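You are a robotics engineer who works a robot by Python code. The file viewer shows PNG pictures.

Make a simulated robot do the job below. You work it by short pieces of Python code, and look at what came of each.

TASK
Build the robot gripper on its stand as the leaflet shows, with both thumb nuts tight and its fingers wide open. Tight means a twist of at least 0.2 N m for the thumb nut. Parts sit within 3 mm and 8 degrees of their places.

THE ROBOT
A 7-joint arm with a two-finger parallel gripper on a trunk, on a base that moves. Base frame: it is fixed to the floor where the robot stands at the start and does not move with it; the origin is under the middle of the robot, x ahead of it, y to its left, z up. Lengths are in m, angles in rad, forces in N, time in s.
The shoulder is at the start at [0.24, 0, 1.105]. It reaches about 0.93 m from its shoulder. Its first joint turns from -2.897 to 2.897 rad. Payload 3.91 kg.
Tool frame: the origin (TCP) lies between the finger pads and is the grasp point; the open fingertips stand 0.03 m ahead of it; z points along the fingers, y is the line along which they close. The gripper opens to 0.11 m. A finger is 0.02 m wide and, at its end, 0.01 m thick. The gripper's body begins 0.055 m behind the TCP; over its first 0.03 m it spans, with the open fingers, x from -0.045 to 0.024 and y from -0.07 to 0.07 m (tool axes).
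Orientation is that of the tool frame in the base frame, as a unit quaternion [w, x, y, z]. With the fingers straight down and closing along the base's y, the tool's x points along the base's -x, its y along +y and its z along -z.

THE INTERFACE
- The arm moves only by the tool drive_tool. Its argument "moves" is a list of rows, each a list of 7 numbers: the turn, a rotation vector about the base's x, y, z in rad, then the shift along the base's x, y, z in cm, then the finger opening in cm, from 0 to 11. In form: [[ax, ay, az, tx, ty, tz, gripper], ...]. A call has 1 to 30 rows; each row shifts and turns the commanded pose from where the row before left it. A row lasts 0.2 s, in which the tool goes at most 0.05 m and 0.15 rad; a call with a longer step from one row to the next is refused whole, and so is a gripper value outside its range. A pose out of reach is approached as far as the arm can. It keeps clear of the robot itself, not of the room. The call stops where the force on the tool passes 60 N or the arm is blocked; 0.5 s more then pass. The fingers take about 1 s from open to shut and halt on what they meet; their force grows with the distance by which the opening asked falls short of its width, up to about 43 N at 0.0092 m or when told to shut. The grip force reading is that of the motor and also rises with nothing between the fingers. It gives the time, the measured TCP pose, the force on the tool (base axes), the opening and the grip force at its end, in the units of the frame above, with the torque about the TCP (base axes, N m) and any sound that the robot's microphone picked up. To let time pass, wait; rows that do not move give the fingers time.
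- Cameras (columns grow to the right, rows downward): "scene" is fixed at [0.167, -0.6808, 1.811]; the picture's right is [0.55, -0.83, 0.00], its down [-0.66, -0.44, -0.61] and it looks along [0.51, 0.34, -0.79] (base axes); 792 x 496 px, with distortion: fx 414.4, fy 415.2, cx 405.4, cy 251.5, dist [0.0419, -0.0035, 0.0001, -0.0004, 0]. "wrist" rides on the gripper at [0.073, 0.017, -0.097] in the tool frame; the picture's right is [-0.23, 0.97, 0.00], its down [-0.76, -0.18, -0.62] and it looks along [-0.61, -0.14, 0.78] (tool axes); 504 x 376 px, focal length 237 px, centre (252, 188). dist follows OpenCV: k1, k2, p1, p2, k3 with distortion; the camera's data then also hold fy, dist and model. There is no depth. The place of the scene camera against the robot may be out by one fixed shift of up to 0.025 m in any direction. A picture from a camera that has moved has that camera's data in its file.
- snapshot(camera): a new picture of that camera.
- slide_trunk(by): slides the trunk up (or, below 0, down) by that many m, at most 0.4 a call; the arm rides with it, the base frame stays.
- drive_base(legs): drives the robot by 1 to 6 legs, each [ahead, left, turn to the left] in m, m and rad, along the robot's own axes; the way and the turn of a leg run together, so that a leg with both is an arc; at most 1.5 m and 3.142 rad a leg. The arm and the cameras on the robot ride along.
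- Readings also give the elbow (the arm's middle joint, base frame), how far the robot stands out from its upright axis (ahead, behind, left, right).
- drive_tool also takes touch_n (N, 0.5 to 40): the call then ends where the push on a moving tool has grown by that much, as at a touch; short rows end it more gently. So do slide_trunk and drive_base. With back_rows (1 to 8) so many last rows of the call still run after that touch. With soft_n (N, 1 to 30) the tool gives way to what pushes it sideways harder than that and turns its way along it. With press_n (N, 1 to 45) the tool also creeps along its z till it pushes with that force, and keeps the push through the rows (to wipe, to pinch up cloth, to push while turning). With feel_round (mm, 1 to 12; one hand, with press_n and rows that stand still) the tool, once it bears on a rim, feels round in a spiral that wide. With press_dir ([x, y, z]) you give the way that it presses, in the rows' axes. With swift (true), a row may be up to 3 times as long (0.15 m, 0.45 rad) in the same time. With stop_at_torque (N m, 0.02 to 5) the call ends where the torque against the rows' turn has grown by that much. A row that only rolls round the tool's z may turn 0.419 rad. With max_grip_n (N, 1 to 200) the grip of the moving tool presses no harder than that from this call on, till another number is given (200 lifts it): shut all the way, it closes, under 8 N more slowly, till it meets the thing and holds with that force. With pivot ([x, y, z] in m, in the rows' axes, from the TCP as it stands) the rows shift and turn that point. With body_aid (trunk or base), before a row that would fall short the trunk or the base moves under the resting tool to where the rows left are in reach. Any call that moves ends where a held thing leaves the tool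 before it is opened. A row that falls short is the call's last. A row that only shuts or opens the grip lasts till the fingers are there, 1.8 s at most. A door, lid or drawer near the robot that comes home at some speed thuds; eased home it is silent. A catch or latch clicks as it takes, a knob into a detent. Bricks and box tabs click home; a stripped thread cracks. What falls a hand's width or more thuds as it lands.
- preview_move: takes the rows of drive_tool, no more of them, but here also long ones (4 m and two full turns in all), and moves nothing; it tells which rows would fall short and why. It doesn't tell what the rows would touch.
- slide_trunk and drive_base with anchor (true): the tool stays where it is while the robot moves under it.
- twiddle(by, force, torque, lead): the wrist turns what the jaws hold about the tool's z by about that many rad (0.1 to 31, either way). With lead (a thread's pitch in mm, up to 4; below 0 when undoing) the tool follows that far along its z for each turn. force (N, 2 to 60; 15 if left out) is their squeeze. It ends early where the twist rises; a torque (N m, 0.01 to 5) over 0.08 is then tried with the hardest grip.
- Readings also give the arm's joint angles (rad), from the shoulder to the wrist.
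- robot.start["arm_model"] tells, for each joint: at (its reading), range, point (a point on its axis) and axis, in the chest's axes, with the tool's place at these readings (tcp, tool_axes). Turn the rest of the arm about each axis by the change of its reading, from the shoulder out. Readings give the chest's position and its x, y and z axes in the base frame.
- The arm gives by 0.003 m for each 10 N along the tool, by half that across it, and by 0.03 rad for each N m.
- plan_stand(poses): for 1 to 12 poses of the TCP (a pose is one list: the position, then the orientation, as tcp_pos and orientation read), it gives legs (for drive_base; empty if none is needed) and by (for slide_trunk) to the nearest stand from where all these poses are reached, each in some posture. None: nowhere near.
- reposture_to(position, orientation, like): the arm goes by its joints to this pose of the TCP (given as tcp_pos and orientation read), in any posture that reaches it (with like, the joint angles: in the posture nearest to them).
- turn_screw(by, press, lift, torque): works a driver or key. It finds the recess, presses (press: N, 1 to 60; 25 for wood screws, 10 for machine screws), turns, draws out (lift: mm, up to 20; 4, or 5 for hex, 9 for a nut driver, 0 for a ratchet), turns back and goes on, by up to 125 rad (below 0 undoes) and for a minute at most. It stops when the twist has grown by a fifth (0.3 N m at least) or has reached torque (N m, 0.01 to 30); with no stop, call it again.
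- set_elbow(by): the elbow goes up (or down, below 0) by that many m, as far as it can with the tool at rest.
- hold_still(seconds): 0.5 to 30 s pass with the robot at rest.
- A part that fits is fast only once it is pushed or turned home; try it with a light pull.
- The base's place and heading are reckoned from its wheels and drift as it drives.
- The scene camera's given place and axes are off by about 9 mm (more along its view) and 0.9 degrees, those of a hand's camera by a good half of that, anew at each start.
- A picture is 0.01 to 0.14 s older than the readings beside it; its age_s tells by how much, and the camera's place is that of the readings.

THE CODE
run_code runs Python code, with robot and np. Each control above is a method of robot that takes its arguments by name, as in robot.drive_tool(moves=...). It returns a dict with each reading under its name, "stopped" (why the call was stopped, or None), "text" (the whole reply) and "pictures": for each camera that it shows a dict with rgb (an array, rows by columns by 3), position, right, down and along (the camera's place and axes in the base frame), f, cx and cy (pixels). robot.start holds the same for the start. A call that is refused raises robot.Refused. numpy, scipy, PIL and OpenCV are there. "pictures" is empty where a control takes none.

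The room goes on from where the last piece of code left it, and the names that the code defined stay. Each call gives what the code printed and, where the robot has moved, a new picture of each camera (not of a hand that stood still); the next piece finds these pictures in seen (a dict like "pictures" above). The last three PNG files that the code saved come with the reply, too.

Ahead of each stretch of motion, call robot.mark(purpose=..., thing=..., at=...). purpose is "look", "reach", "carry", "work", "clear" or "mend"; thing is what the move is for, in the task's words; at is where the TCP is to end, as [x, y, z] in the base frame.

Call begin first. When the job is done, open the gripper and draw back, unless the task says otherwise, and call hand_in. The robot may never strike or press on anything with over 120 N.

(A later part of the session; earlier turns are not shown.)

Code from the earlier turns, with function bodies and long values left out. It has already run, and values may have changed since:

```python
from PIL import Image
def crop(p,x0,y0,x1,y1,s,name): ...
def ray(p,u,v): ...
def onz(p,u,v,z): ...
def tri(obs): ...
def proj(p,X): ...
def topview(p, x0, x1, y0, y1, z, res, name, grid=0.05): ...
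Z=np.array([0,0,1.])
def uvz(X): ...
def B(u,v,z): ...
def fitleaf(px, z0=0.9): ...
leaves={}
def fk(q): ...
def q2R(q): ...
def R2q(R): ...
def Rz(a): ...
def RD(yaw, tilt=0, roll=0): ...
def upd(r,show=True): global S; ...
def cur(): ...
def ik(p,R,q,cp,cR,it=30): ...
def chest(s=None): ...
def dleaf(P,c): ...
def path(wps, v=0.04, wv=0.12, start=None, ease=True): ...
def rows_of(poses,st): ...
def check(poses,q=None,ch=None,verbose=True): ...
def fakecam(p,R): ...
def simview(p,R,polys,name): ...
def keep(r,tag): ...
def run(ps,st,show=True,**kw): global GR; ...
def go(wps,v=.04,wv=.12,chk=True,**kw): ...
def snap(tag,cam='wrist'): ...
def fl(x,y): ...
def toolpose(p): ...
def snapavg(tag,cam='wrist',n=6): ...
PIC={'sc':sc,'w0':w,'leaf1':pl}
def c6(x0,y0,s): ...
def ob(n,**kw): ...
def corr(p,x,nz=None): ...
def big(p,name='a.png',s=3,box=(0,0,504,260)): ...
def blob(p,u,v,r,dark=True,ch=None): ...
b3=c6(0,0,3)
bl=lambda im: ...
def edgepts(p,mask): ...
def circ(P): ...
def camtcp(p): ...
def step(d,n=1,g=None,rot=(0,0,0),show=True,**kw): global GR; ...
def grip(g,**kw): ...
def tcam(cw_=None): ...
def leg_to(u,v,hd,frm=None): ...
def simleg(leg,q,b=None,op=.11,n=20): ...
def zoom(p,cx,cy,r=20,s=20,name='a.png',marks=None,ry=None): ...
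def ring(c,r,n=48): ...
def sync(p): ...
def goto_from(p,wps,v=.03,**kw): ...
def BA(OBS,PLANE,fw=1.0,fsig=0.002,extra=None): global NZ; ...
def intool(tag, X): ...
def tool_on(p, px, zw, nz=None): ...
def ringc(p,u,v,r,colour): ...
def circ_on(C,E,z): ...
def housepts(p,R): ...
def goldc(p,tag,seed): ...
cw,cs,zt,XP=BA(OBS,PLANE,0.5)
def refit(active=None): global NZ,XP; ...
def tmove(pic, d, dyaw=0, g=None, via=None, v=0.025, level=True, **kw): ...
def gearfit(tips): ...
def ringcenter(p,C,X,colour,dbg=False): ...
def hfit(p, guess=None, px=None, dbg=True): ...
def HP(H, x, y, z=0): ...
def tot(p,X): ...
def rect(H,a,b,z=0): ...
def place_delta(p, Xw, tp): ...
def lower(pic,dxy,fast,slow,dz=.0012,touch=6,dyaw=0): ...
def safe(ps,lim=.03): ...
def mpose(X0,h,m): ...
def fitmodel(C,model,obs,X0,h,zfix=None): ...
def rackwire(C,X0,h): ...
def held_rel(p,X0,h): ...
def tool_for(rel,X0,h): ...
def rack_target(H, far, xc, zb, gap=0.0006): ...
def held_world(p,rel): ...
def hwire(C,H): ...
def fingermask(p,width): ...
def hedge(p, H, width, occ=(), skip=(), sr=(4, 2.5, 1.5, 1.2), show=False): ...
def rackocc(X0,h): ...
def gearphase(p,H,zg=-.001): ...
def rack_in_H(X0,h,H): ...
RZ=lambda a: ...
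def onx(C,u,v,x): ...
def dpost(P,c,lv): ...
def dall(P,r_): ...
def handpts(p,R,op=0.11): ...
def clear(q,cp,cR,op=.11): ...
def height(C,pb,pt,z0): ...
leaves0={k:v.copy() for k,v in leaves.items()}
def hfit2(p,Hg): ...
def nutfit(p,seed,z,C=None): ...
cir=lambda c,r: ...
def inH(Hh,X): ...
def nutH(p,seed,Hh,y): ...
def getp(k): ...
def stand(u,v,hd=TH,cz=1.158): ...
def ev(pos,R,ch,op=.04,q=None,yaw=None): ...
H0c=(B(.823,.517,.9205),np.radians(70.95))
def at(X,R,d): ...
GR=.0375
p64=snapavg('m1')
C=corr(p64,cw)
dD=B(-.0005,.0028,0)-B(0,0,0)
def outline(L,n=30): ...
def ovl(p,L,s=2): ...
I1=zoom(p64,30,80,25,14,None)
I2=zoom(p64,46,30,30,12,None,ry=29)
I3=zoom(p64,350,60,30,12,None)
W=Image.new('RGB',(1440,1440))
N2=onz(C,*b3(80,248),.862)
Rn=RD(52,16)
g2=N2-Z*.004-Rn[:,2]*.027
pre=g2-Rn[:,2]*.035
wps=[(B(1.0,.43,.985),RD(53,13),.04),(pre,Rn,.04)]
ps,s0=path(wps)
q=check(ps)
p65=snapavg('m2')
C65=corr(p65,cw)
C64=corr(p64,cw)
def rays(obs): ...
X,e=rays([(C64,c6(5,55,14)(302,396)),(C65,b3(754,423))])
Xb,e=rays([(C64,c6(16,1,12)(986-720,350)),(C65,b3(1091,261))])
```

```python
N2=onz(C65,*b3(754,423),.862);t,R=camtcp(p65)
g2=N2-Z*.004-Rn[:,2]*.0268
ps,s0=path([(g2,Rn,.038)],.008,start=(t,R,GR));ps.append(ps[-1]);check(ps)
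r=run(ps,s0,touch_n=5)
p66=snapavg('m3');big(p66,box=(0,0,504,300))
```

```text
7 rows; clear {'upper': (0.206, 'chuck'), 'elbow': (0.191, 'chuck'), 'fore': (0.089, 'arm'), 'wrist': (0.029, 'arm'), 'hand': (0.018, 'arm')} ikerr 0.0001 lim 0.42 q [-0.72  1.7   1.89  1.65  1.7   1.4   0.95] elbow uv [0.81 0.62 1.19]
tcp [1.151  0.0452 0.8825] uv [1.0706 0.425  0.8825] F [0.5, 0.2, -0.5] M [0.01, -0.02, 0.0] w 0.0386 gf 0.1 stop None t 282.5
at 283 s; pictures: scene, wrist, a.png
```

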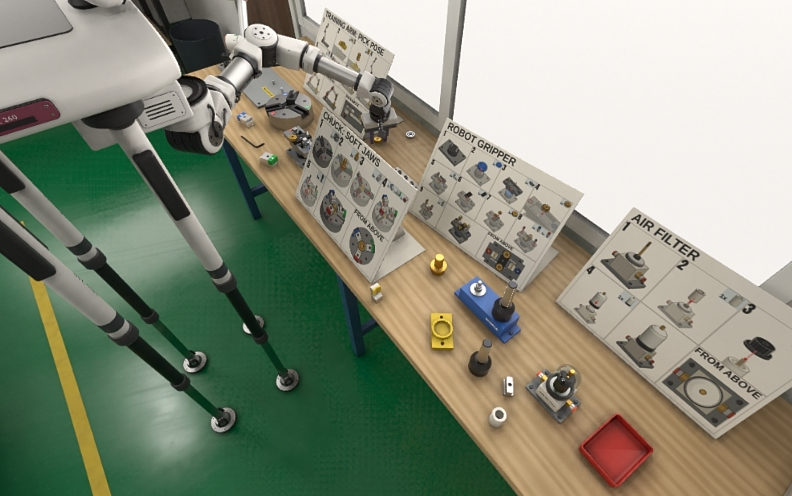

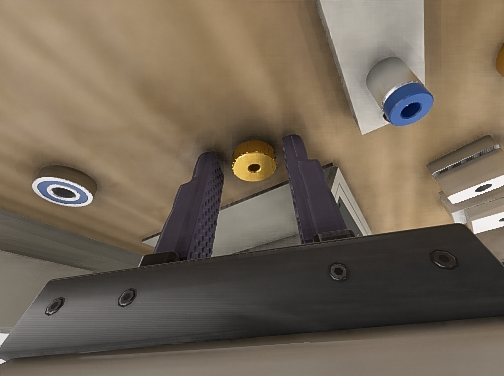

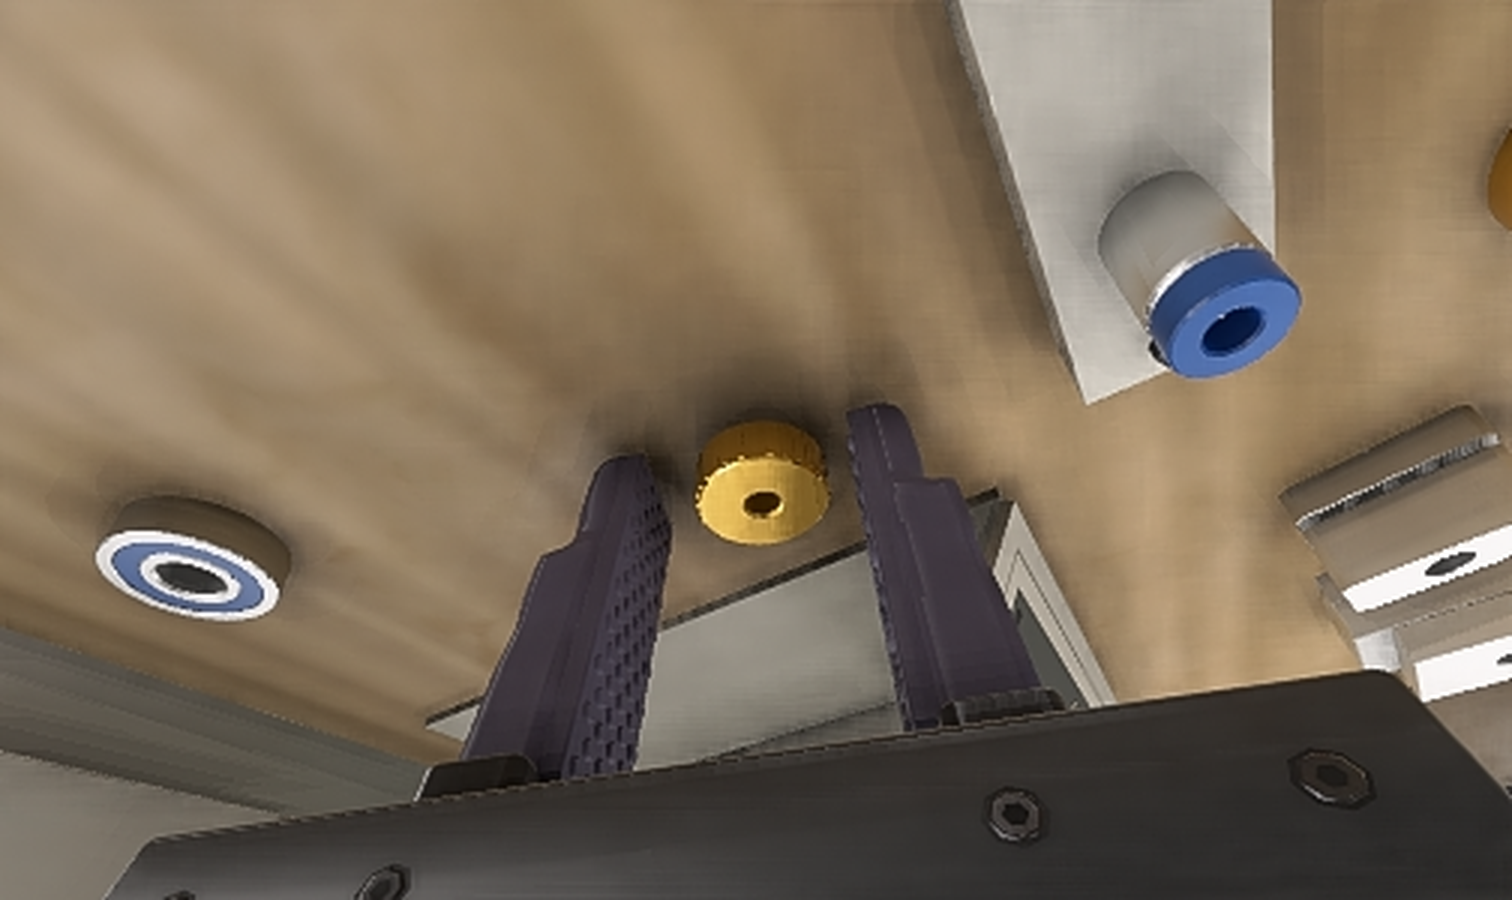

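```python
r=grip(.012,max_grip_n=30)
p67=snapavg('m4')
zoom(p67,251,160,40,11,'a.png')
HD=(H0c[0]+dD,H0c[1]);stud=HP(HD,0,.026,.0195)
Rs_=RD(2,16)
t,R=cur()
pre=stud+Z*(.009+.022)-Rs_[:,2]*.0268-Rs_[:,0]*0+np.array([np.cos(np.radians(2)),np.sin(np.radians(2)),0])*.010
wps=[(t-R[:,2]*.04,Rn,GR),(B(1.0,.46,.975),RD(35,16),GR),(B(.90,.52,1.0),RD(10,16),GR),(pre,Rs_,GR)]
ps,s0=path(wps);ps.append(ps[-1]);q=check(ps);print(uvz(pre))
```

```text
tcp [1.1509 0.0451 0.8826] uv [1.0706 0.4248 0.8826] F [-0.1, 0.0, 0.2] M [0.0, 0.01, -0.03] w 0.0243 gf 25.8 stop None t 283.5
zoom a.png c6(211,120,11)
11 rows; clear {'upper': (0.206, 'chuck'), 'elbow': (0.19, 'chuck'), 'fore': (0.084, 'chuck'), 'wrist': (0.039, 'arm'), 'hand': (0.028, 'arm')} ikerr 0.0000 lim 0.08 q [-1.6   1.9   1.54  2.49  1.62  1.25  1.83] elbow uv [0.54 0.74 1.27]
[0.85093229 0.52091222 0.99676181]
at 284 s; pictures: scene, wrist, a.png
```

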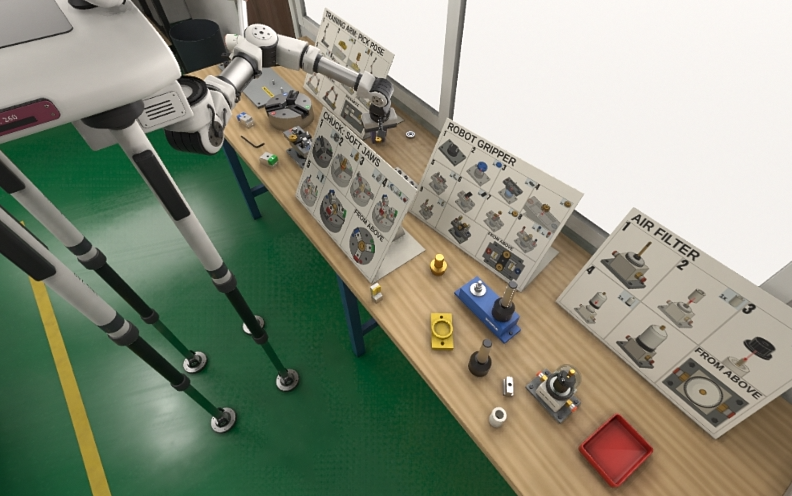

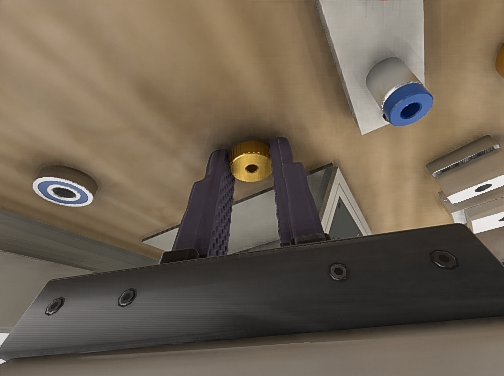

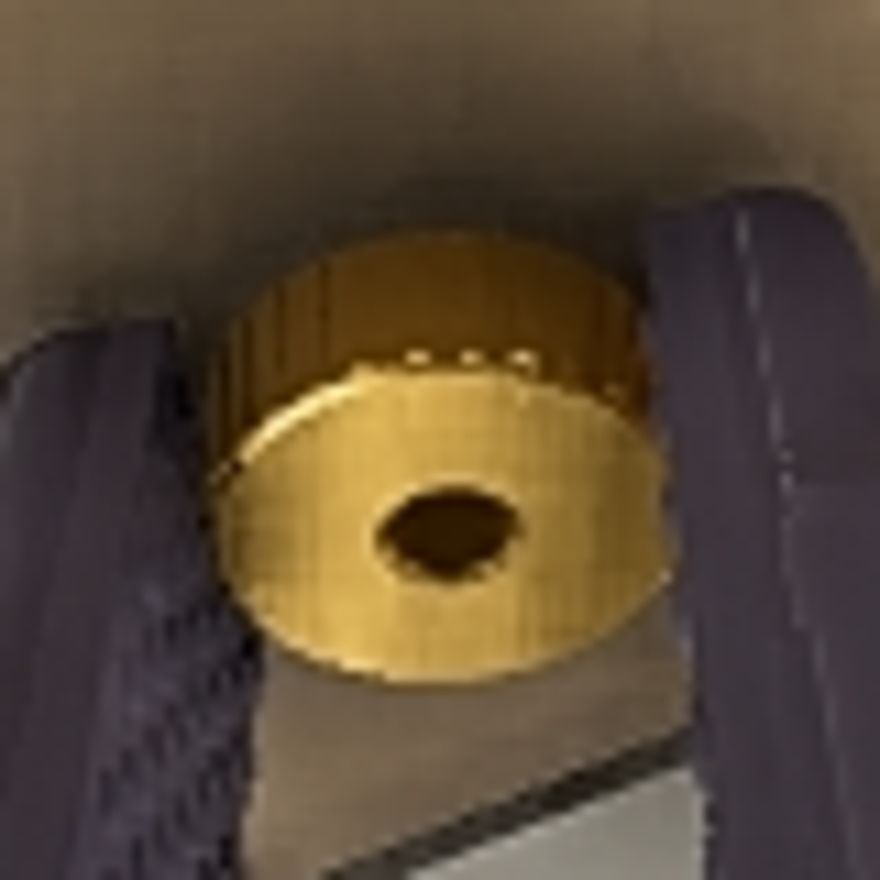

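```python
C67=corr(p67,cw);Ntop=tot(p67,onz(C67,251.4,167.95,.862));Nax=camtcp(p67)[1].T@(-Z);print(Ntop,Nax,np.degrees(np.arccos(Nax[2])))
Rs_=RD(6,16);hd=np.array([np.cos(np.radians(6)),np.sin(np.radians(6)),0])
pre=stud+Z*(.012+.018)-Rs_@Ntop+hd*.008
robot.mark(purpose='carry',thing='second thumb nut',at=[float(a) for a in (stud+Z*.006-Rs_@Ntop)])
wps=[(t-R[:,2]*.04,Rn,GR),(B(1.0,.46,.975),RD(36,16),GR),(B(.90,.52,1.0),RD(13,16),GR),(pre,Rs_,GR)]
ps,s0=path(wps,.035);ps.append(ps[-1]);q=check(ps);safe(ps,.015)
r=run(ps,s0)
p68=snapavg('m5');big(p68,box=(0,0,504,300))
```

```text
[-0.00219096 -0.00015917  0.02351324] [ 2.76747953e-01 -4.88922191e-04  9.60942418e-01] 16.06623361705459
11 rows; clear {'upper': (0.206, 'chuck'), 'elbow': (0.19, 'chuck'), 'fore': (0.084, 'chuck'), 'wrist': (0.038, 'arm'), 'hand': (0.027, 'arm')} ikerr 0.0000 lim 0.07 q [-1.59  1.9   1.56  2.5   1.64  1.26  1.74] elbow uv [0.55 0.74 1.27]
tcp [0.9724 0.2102 0.9929] uv [0.8474 0.5213 0.9929] F [-0.1, -0.8, -0.3] M [-0.04, 0.0, 0.0] w 0.0243 gf 26.0 stop None t 285.9
at 286 s; pictures: scene, wrist, a.png
```

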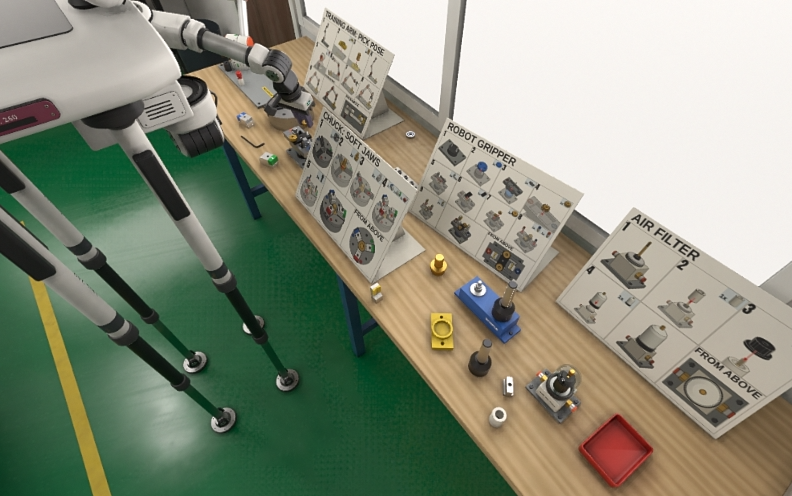

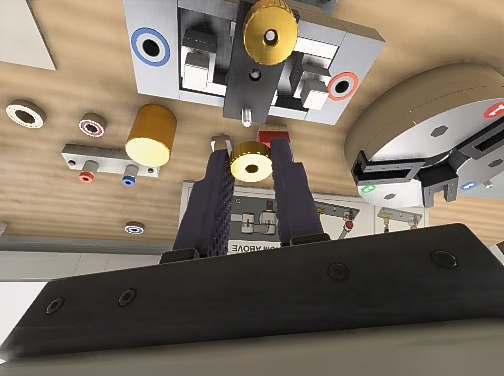

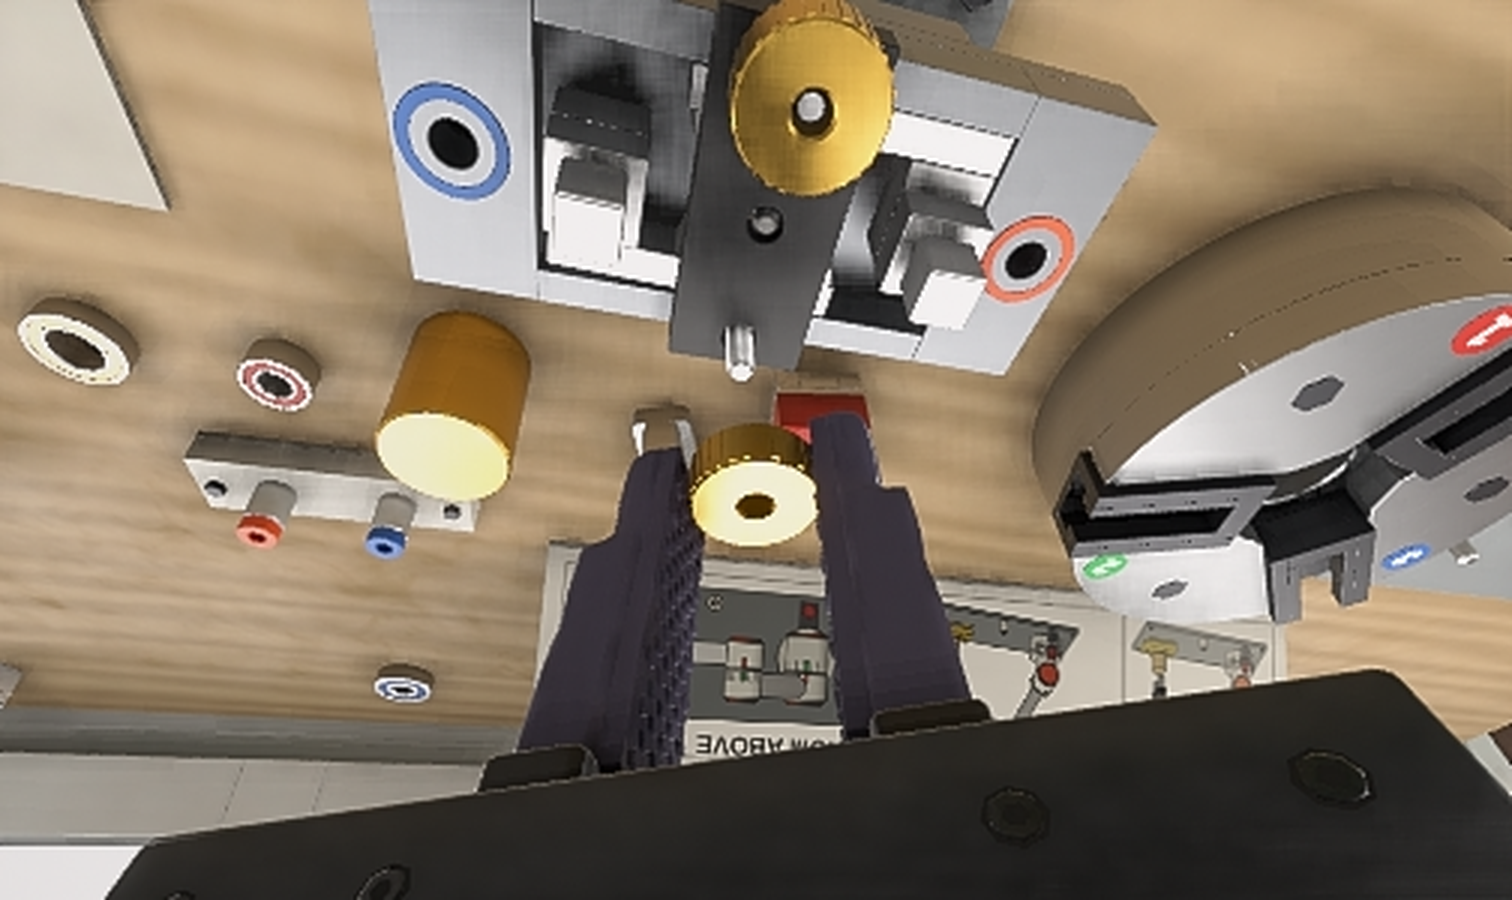

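```python
H=hfit(p68,HD)[:2];C68=corr(p68,cw);t,R=camtcp(p68)
stud=HP(H,0,.0263,.0195);Nw=t+R@Ntop;print('nut top in H',inH(H,Nw).round(4),'axis',(R@Nax).round(3))
zoom(p68,250,135,50,11,'a.png',[proj(C68,cir(stud,.003)),proj(C68,cir(HP(H,0,.0263,.008),.003)),proj(C68,cir(Nw,.0125)),proj(C68,cir(Nw,.0035)),proj(C68,cir(Nw-Z*.009,.0125))],ry=55)
```

```text
b 72 0.00879 4e-05
r 66 0.00878 0.00024
housing [0.8237 0.5209 0.9196] hd 71.01
nut top in H [0.0028 0.0322 0.0518] axis [ 0.    -0.009 -1.   ]
zoom a.png c6(200,80,11)
at 286 s; pictures: a.png
```

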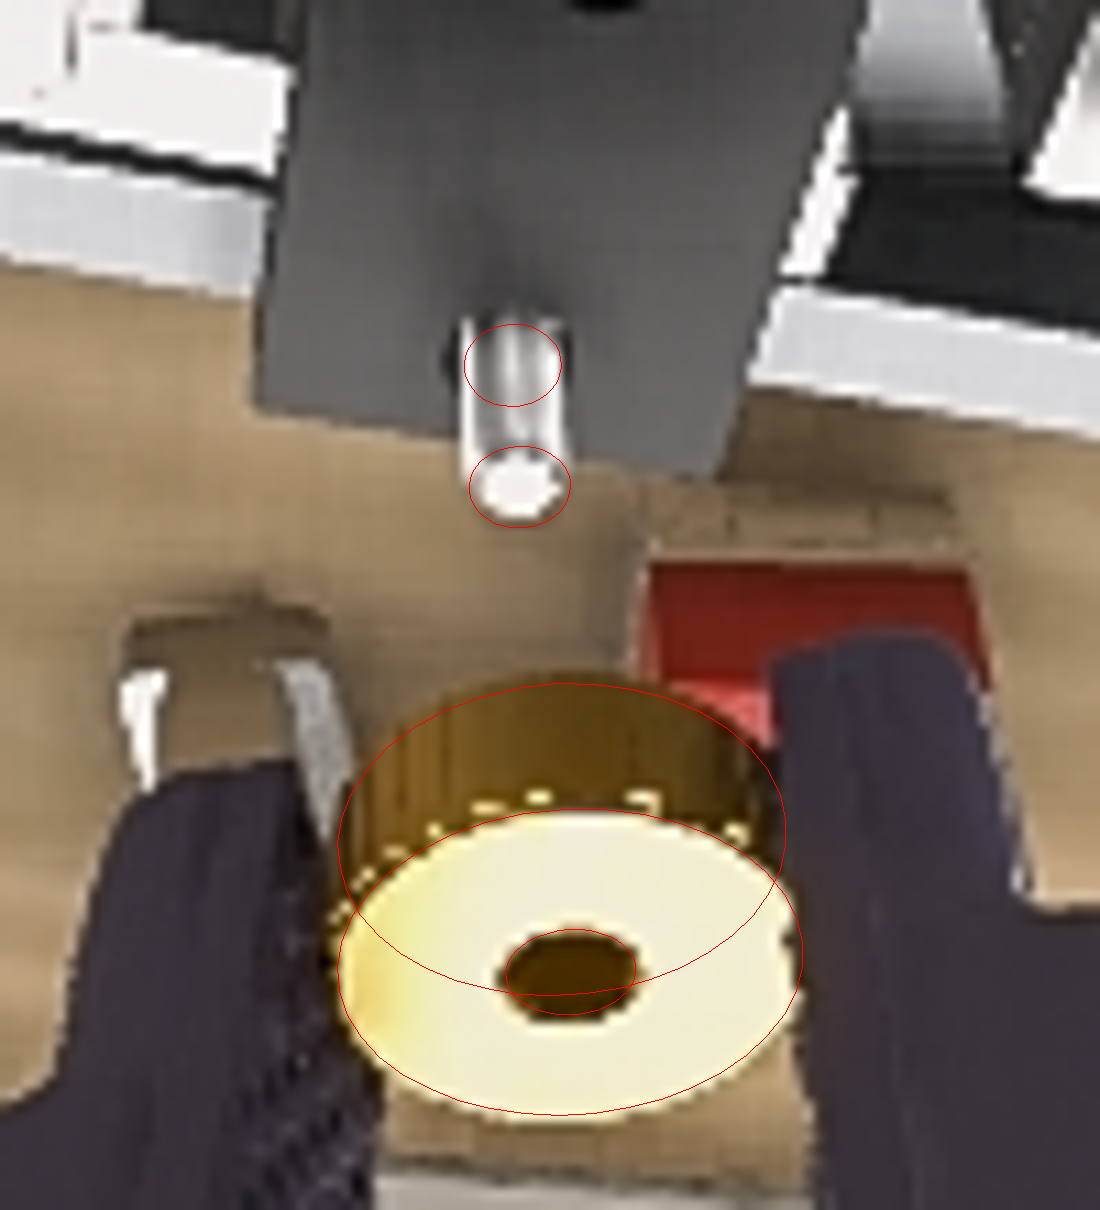

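```python
n1=HP(H,0,-.0263,.021)
I1=zoom(p68,270,35,35,11,None,[proj(C68,cir(n1,.013)),proj(C68,cir(n1,.012)),proj(C68,cir(n1,.0035)),proj(C68,cir(n1-Z*.009,.013)),proj(C68,cir(HP(H,0,-.0263,.0195),.002))])
I2=zoom(p68,251,162,28,14,None,[proj(C68,cir(Nw,.013)),proj(C68,cir(Nw,.012))],ry=27)
W=Image.new('RGB',(1560,780));W.paste(I1,(0,0));W.paste(I2,(775,0));W.save('a.png')
```

```text
zoom None c6(235,0,11)
zoom None c6(223,135,14)
at 286 s; pictures: a.png
```

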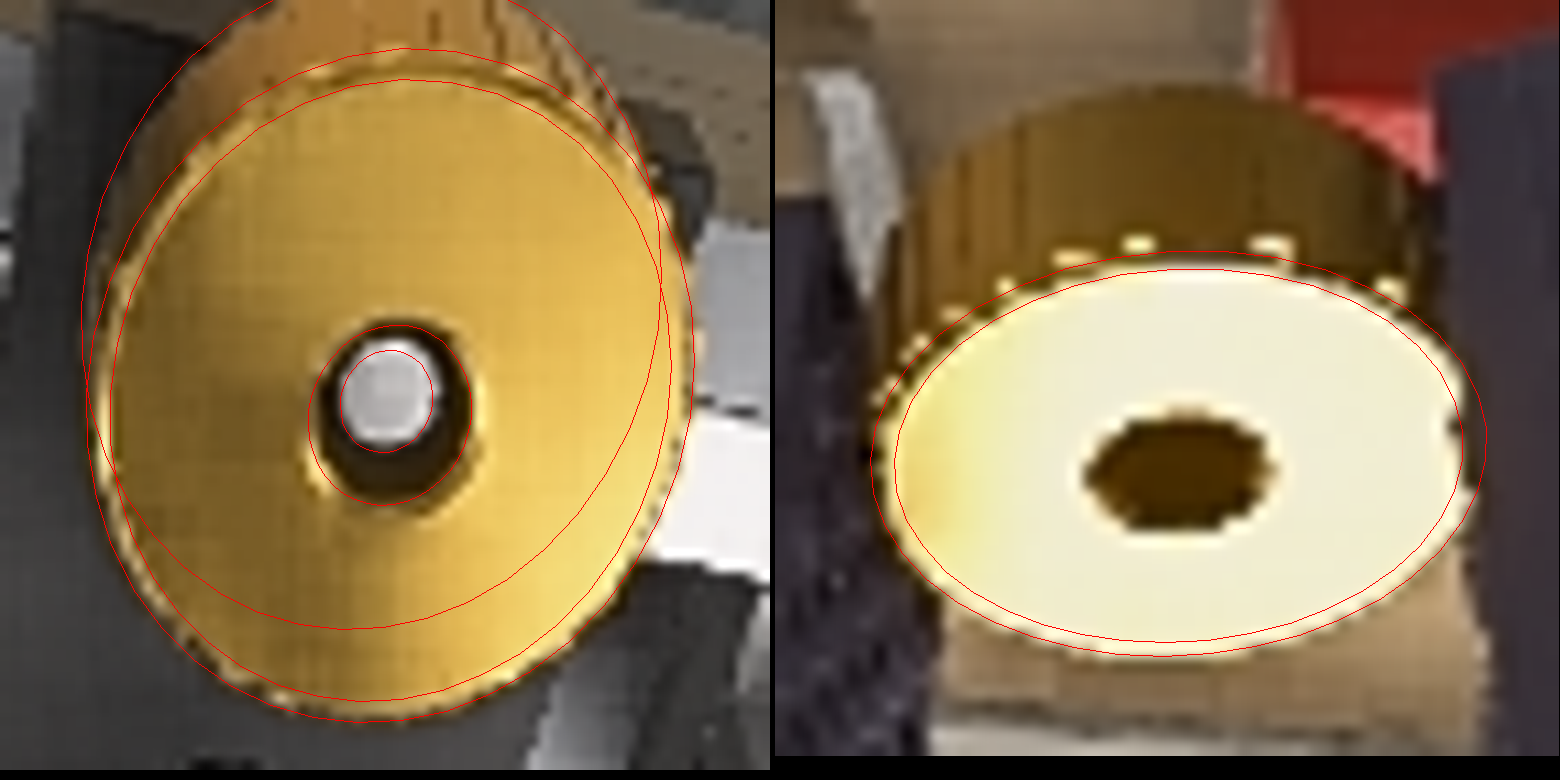

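```python
tgt=stud+Z*(.0125+.004)-Rs_@Ntop-hd*.0004
ps,s0=path([(t+(tgt-t)*np.array([.8,.8,.5]),Rs_,GR),(tgt,Rs_,GR)],.008,start=(t,R,GR));ps.append(ps[-1]);check(ps);r=run(ps,s0)
p69=snapavg('m6');H=hfit(p69,H)[:2];t,R=camtcp(p69);Nw=t+R@Ntop+hd*.0004;print('nut top in H',inH(H,Nw).round(4))
big(p69,box=(100,0,400,250),s=4)
```

```text
5 rows; clear {'upper': (0.26, 'chuck'), 'elbow': (0.349, 'chuckbody'), 'fore': (0.107, 'chuck'), 'wrist': (0.085, 'chuck'), 'hand': (0.061, 'chuck')} ikerr 0.0001 lim 0.04 q [-1.58  1.87  1.59  2.52  1.7   1.26  1.71] elbow uv [0.55 0.75 1.26]
tcp [0.9649 0.2086 0.9776] uv [0.8408 0.5173 0.9776] F [0.2, 0.3, -0.8] M [0.03, 0.0, -0.03] w 0.0243 gf 26.2 stop None t 287.2
b 72 0.00887 4e-05
r 67 0.0088 0.0002
housing [0.8237 0.5203 0.9198] hd 70.93
nut top in H [-0.      0.0253  0.0366]
at 287 s; pictures: scene, wrist, a.png
```

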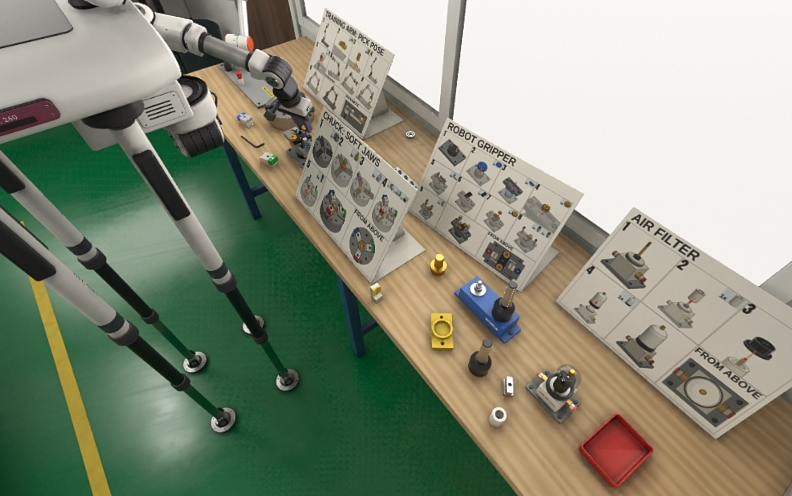

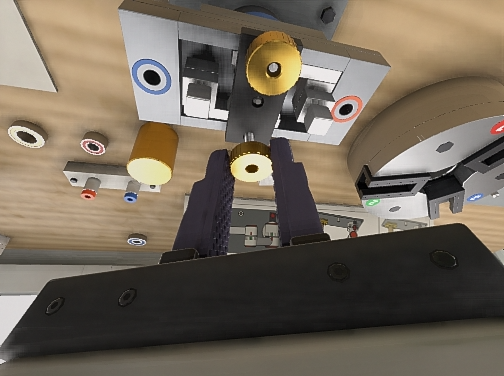

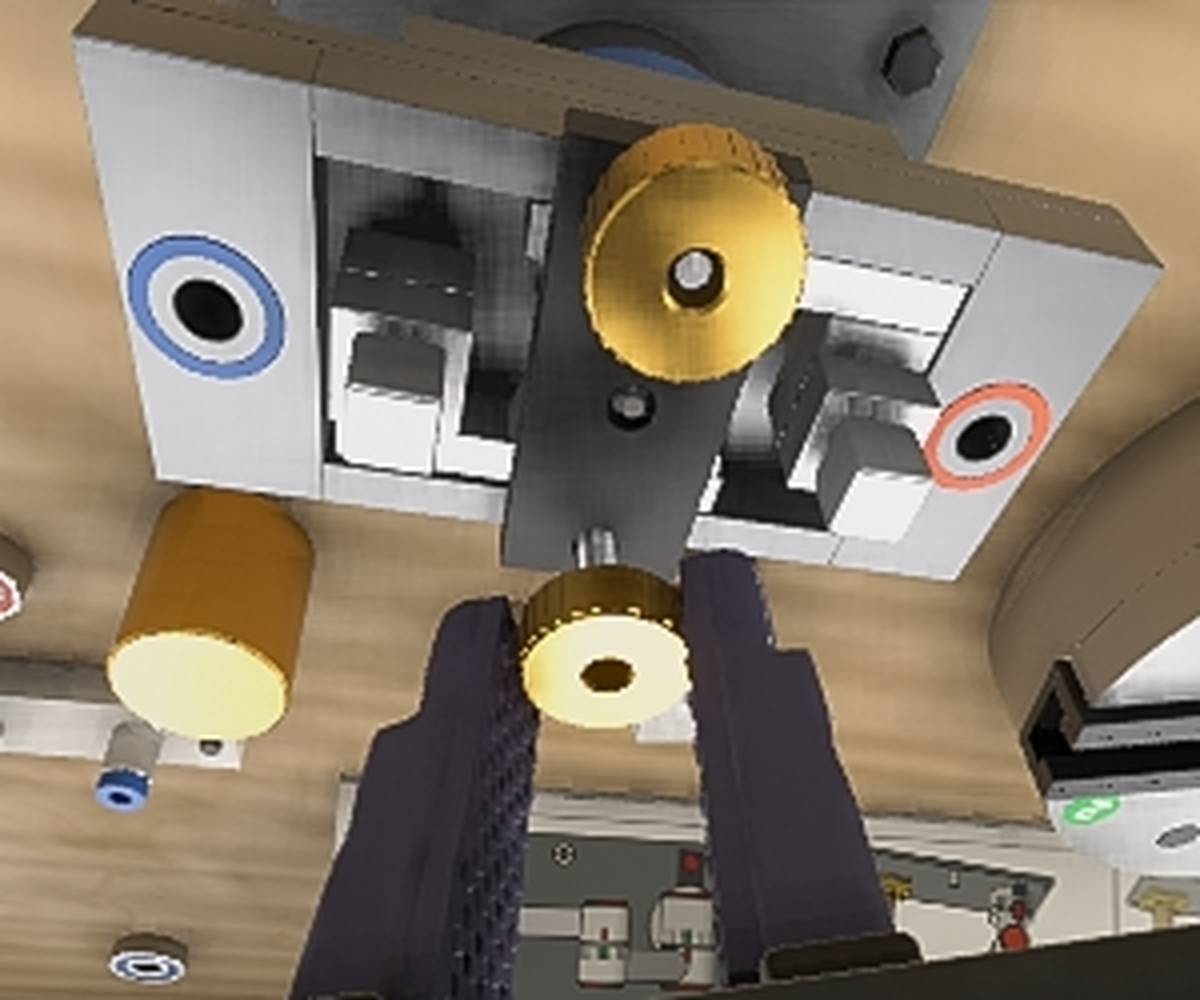

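```python
def lowerW(d,fast,slow,dz=.001,touch=4,dyaw=0):
    n=max(1,int(np.ceil(fast/.005)))
    rows=[[0,0,np.radians(dyaw)/n,d[0]*100/n,d[1]*100/n,-fast*100/n,GR*100]]*n+[[0,0,0,0,0,-dz*100,GR*100]]*int(np.ceil(slow/dz))
    r=upd(robot.drive_tool(moves=[[float(a) for a in x] for x in rows],touch_n=touch))
    if 'sound' in r['text'].lower() or 'hear' in r['text'].lower(): print(r['text'])
    return r
d=HP(H,0,.0263)-Nw
r=lowerW(d,.002,.011,touch=3)
p70=snapavg('m7');H=hfit(p70,H)[:2];t,R=camtcp(p70);Nw=t+R@Ntop+hd*.0004;print('nut top in H',inH(H,Nw).round(4))
big(p70,box=(100,0,400,250),s=4)
```

```text
tcp [0.9665 0.2077 0.9726] uv [0.8426 0.5169 0.9726] F [-0.3, 0.4, 0.3] M [0.0, 0.01, 0.0] w 0.0243 gf 26.1 stop stopped in row 7: the force on the tool changed by as much as was asked; the commanded pose now lies on the row's line, as far along as the tool got t 289.0
b 72 0.00882 5e-05
r 65 0.00878 0.00023
housing [0.8229 0.5216 0.9197] hd 70.98
nut top in H [-0.0002  0.0267  0.0312]
at 289 s; pictures: scene, wrist, a.png
```

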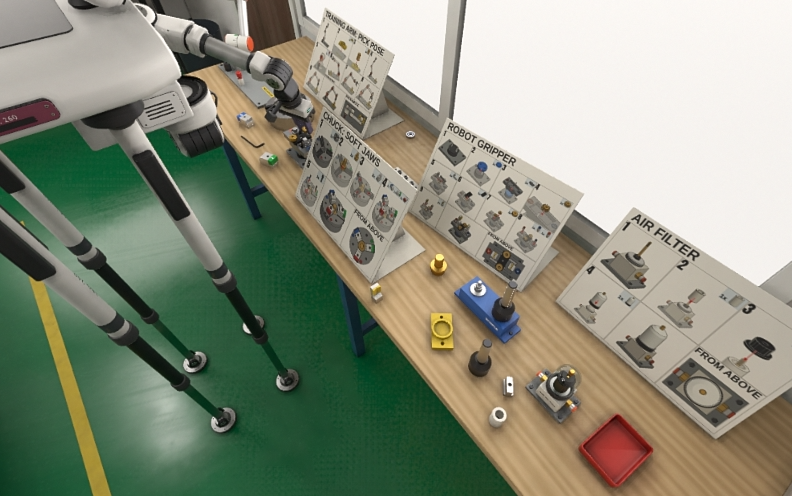

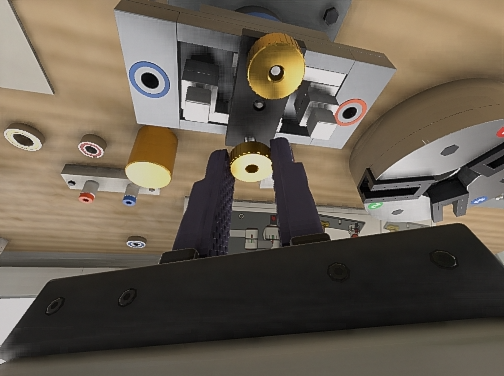

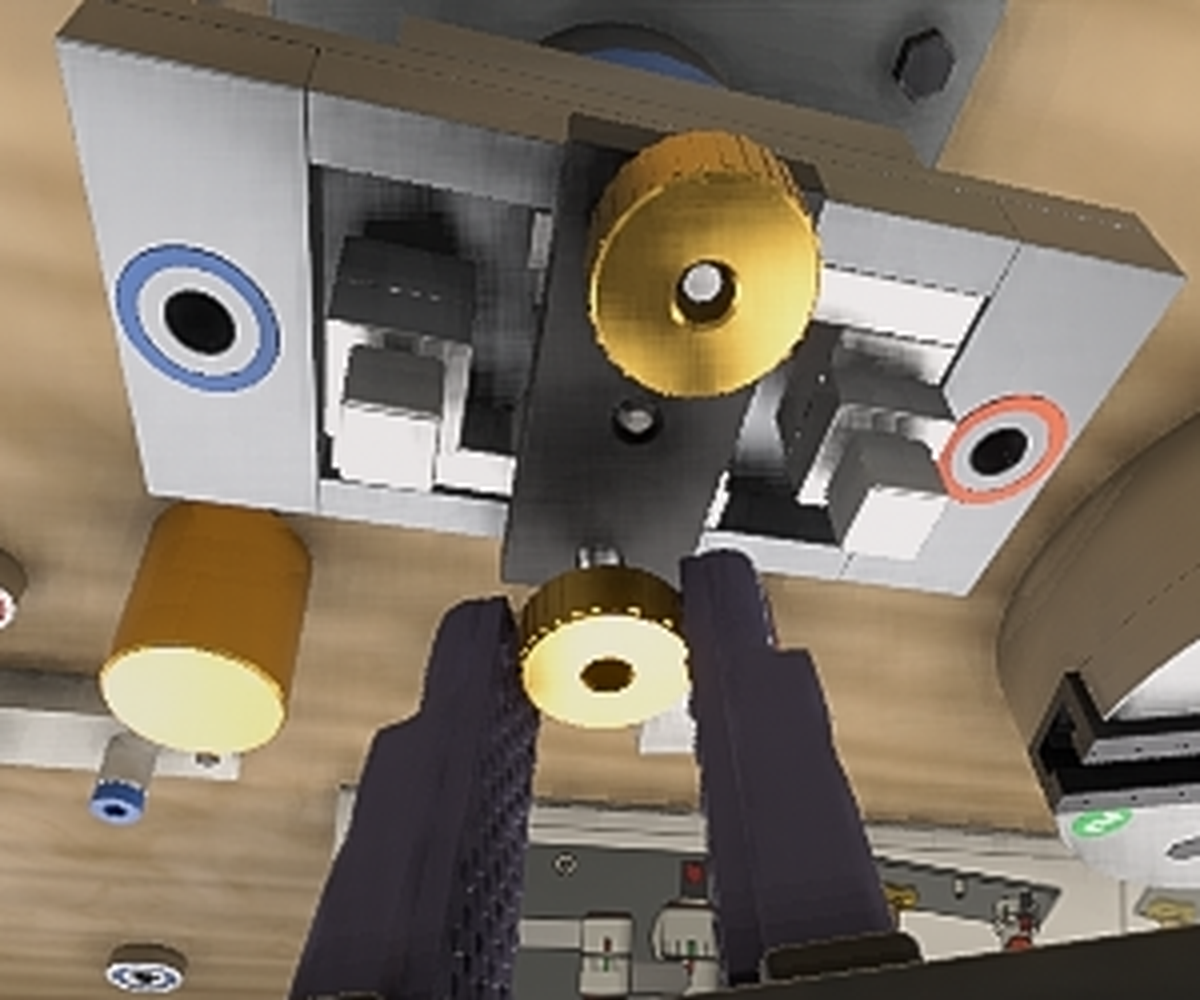

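```python
robot.mark(purpose='work',thing='second thumb nut',at=[float(a) for a in HP(H,0,.0263,.042)])
r=upd(robot.drive_tool(moves=[[0,0,0,0,0,0,GR*100]]*3,press_n=6,feel_round=2,press_dir=[0,0,-1]));print(r['text'])
p71=snapavg('m8');H=hfit(p71,H)[:2];t,R=camtcp(p71);Nw=t+R@Ntop+hd*.0004;print('nut top in H',inH(H,Nw).round(4))
big(p71,box=(100,0,400,250),s=4)
```

```text
tcp [0.9676 0.2079 0.9653] uv [0.8436 0.5175 0.9653] F [0.3, -0.8, -0.8] M [-0.02, -0.02, 0.04] w 0.0243 gf 26.1 stop stopped in row 3: it sank and bears again, or is held from two sides; the commanded pose is now the measured one t 292.6
clock: 292.6
tcp_pos: [0.9676, 0.2079, 0.9653]
orientation: [0.141, -0.049, 0.989, 0.008]
wrist_force: [0.3, -0.8, -0.8]
mean force: [0.77, 0.32, 4.01]
moment: [-0.02, -0.02, 0.04]
grip_width: 0.0243
grip_force: 26.1
joint angles: [-1.564, 1.859, 1.641, 2.517, 1.749, 1.251, 1.695]
elbow: [0.7727, 0.5219, 1.2551]
joints allow a turn about the tool's z of: [1.222, -4.887]
the tool went since the first touch: [0.0016, 0.0001, -0.007]
trunk travel left (down, up): [-0.671, 0.012]
robot x, y, heading: [0.3931, 0.2849, -0.338]
stands out: [0.597, 0.34, 0.421, 0.34]
chest position: [0.5288, 0.2405, 1.1549]
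chest axes: [[0.9444, -0.3287, 0.0], [0.3287, 0.9444, 0.0], [0.0, 0.0, 1.0]]
stopped in row 3: it sank and bears again, or is held from two sides; the commanded pose is now the measured one
b 72 0.00897 4e-05
r 61 0.00889 0.00024
housing [0.8224 0.5202 0.9212] hd 70.97
nut top in H [0.0006 0.0286 0.0242]
at 293 s; pictures: scene, wrist, a.png
```

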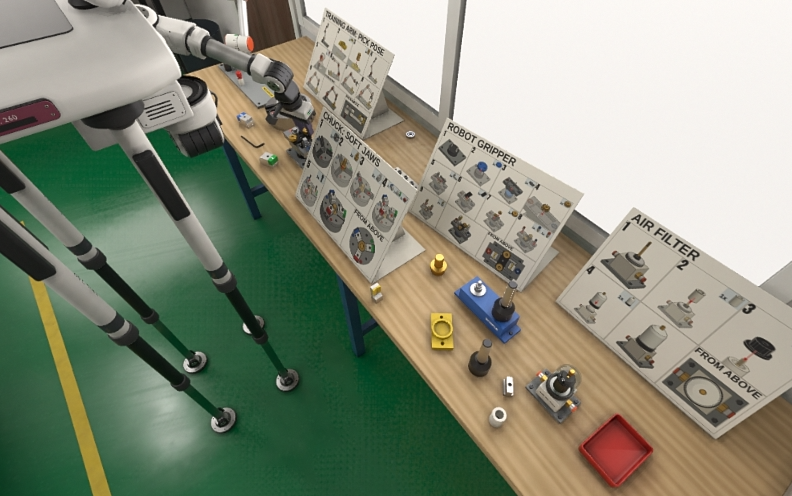

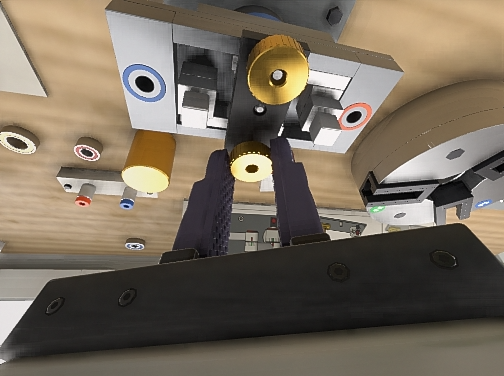

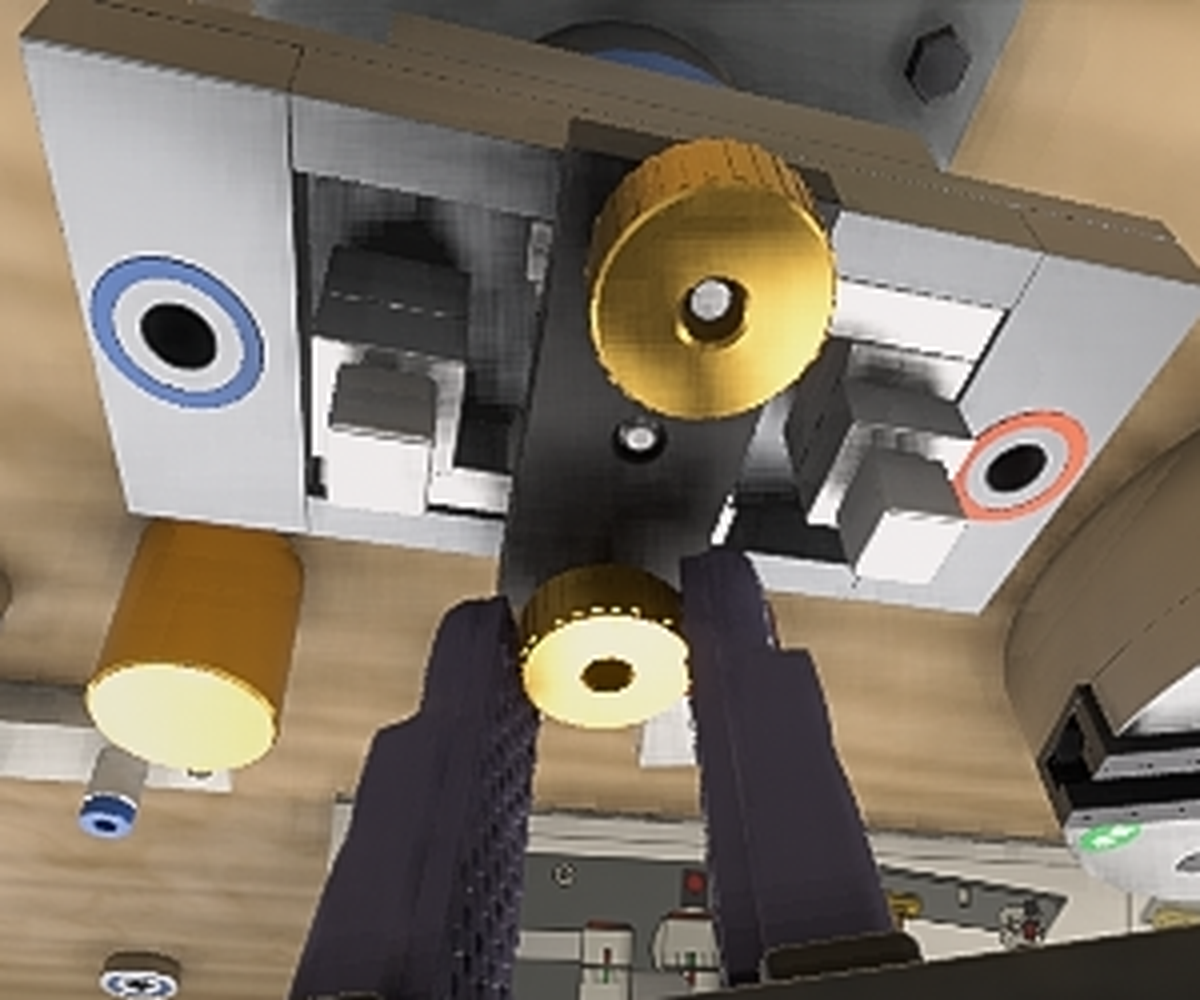

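```python
r=grip(.037)
t,R=camtcp(p71);Hm=(H[0].copy(),H[1])
piv=HP(H,0,.0263,.0215);tl=R.T@(piv-t);print(tl)
tgt=HP(H,0,.0263,.0462)
wps=[]
for f in (.33,.66,1.):
    Rr=RD(6+24*f,16*(1-f));loc=tl*(1-f)+f*np.array([0,0,.0247]);wps.append((piv-Rr@loc,Rr,.037))
ps,s0=path(wps,.02,.1,start=(t,R,GR));ps.append(ps[-1]);q=check(ps)
for sg in (1,-1): check([(tgt-Z*.004,RD(30+sg*a),.038) for a in range(0,71,10)],q)
r=run(ps,s0)
p72=snapavg('m9');H=hfit(p72,H)[:2];print(tot(p72,HP(H,0,.0263,.0255)))
big(p72,box=(100,0,400,250),s=4)
```

```text
tcp [0.9677 0.2079 0.9654] uv [0.8437 0.5175 0.9654] F [1.0, -0.2, 0.6] M [0.0, 0.03, -0.03] w 0.0369 gf 0.0 stop None t 293.4
[0.00044286 0.00027651 0.02556239]
8 rows; clear {'upper': (0.26, 'chuck'), 'elbow': (0.32, 'chuckbody'), 'fore': (0.1, 'chuck'), 'wrist': (0.083, 'chuck'), 'hand': (0.062, 'chuck')} ikerr 0.0001 lim 0.06 q [-1.5   1.83  1.63  2.33  1.42  1.35  1.48] elbow uv [0.58 0.75 1.25]
8 rows; clear {'upper': (0.26, 'chuck'), 'elbow': (0.318, 'chuckbody'), 'fore': (0.117, 'chuck'), 'wrist': (0.099, 'chuck'), 'hand': (0.053, 'chuck')} ikerr 0.0001 lim 0.24 q [-1.49  1.91  1.68  2.33  1.39  1.26  0.27] elbow uv [0.58 0.74 1.27]
8 rows; clear {'upper': (0.26, 'chuck'), 'elbow': (0.3, 'chuckbody'), 'fore': (0.117, 'chuck'), 'wrist': (0.099, 'chuck'), 'hand': (0.071, 'gold')} ikerr 0.0001 lim 0.24 q [-1.5   1.76  1.61  2.33  1.46  1.41  2.69] elbow uv [0.58 0.75 1.22]
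tcp [0.975  0.2095 0.9644] uv [0.8501 0.5215 0.9644] F [0.1, -0.5, 0.0] M [-0.02, -0.05, 0.0] w 0.0369 gf 0.0 stop None t 295.4
b 72 0.0087 4e-05
r 52 0.0087 0.00017
housing [0.8238 0.52   0.9191] hd 70.96
[0.00051431 0.00012513 0.02066775]
at 295 s; pictures: scene, wrist, a.png
```

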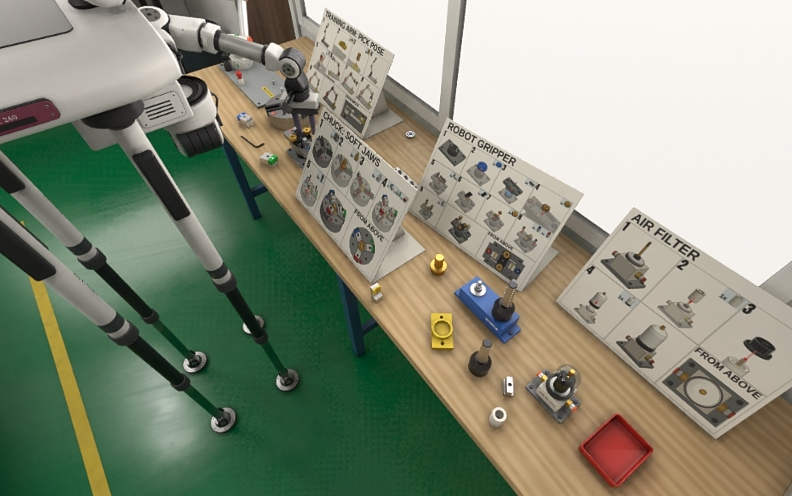

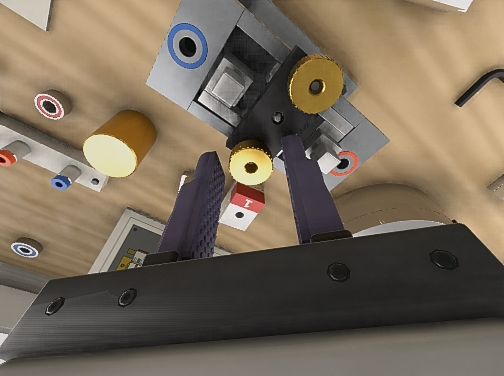

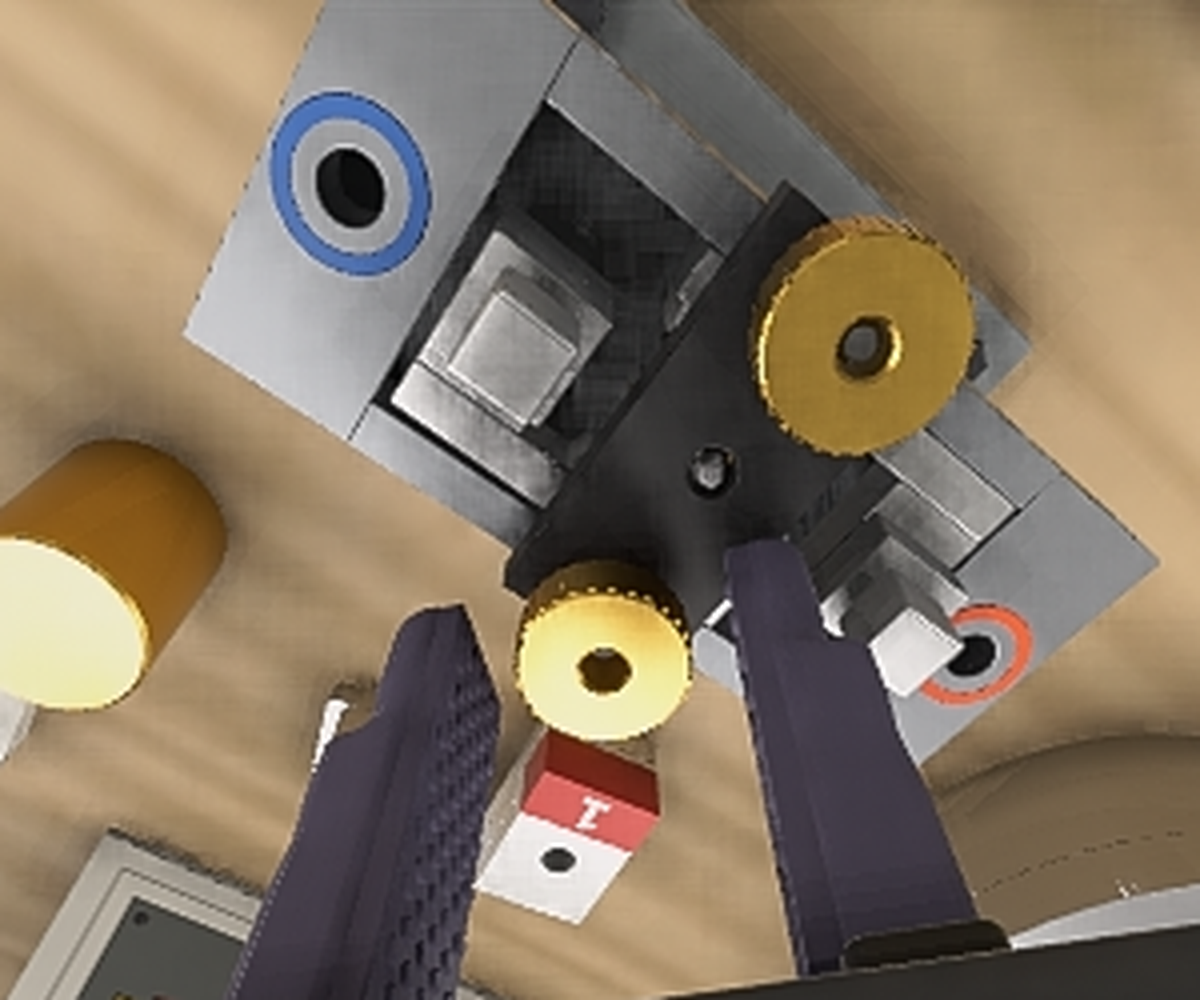

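```python
r=upd(robot.twiddle(by=31,force=15,torque=.35,lead=1.0));print(r['text'])
p73=snapavg('m10');big(p73,box=(0,0,504,300))
```

```text
tcp [0.9757 0.2078 0.9632] uv [0.8513 0.5201 0.9632] F [-0.4, -0.1, 0.1] M [-0.03, -0.01, 0.02] w 0.0379 gf 0.1 stop None t 355.3
clock: 355.3
tcp_pos: [0.9757, 0.2078, 0.9632]
orientation: [0.003, 0.263, 0.965, 0.004]
wrist_force: [-0.4, -0.1, 0.1]
mean force: [0.21, 0.0, -0.01]
moment: [-0.03, -0.01, 0.02]
grip_width: 0.0379
grip_force: 0.1
joint angles: [-1.494, 1.625, 1.576, 2.325, 1.545, 1.532, 2.506]
elbow: [0.7992, 0.5228, 1.1793]
trunk travel left (down, up): [-0.672, 0.01]
robot x, y, heading: [0.3931, 0.2849, -0.338]
stands out: [0.623, 0.34, 0.424, 0.34]
chest position: [0.5281, 0.2419, 1.1626]
chest axes: [[0.9445, -0.3286, 0.0], [0.3286, 0.9445, 0.0], [0.0, 0.0, 1.0]]
fingers rolled: 10.472
strokes: 7
at 355 s; pictures: scene, wrist, a.png
```

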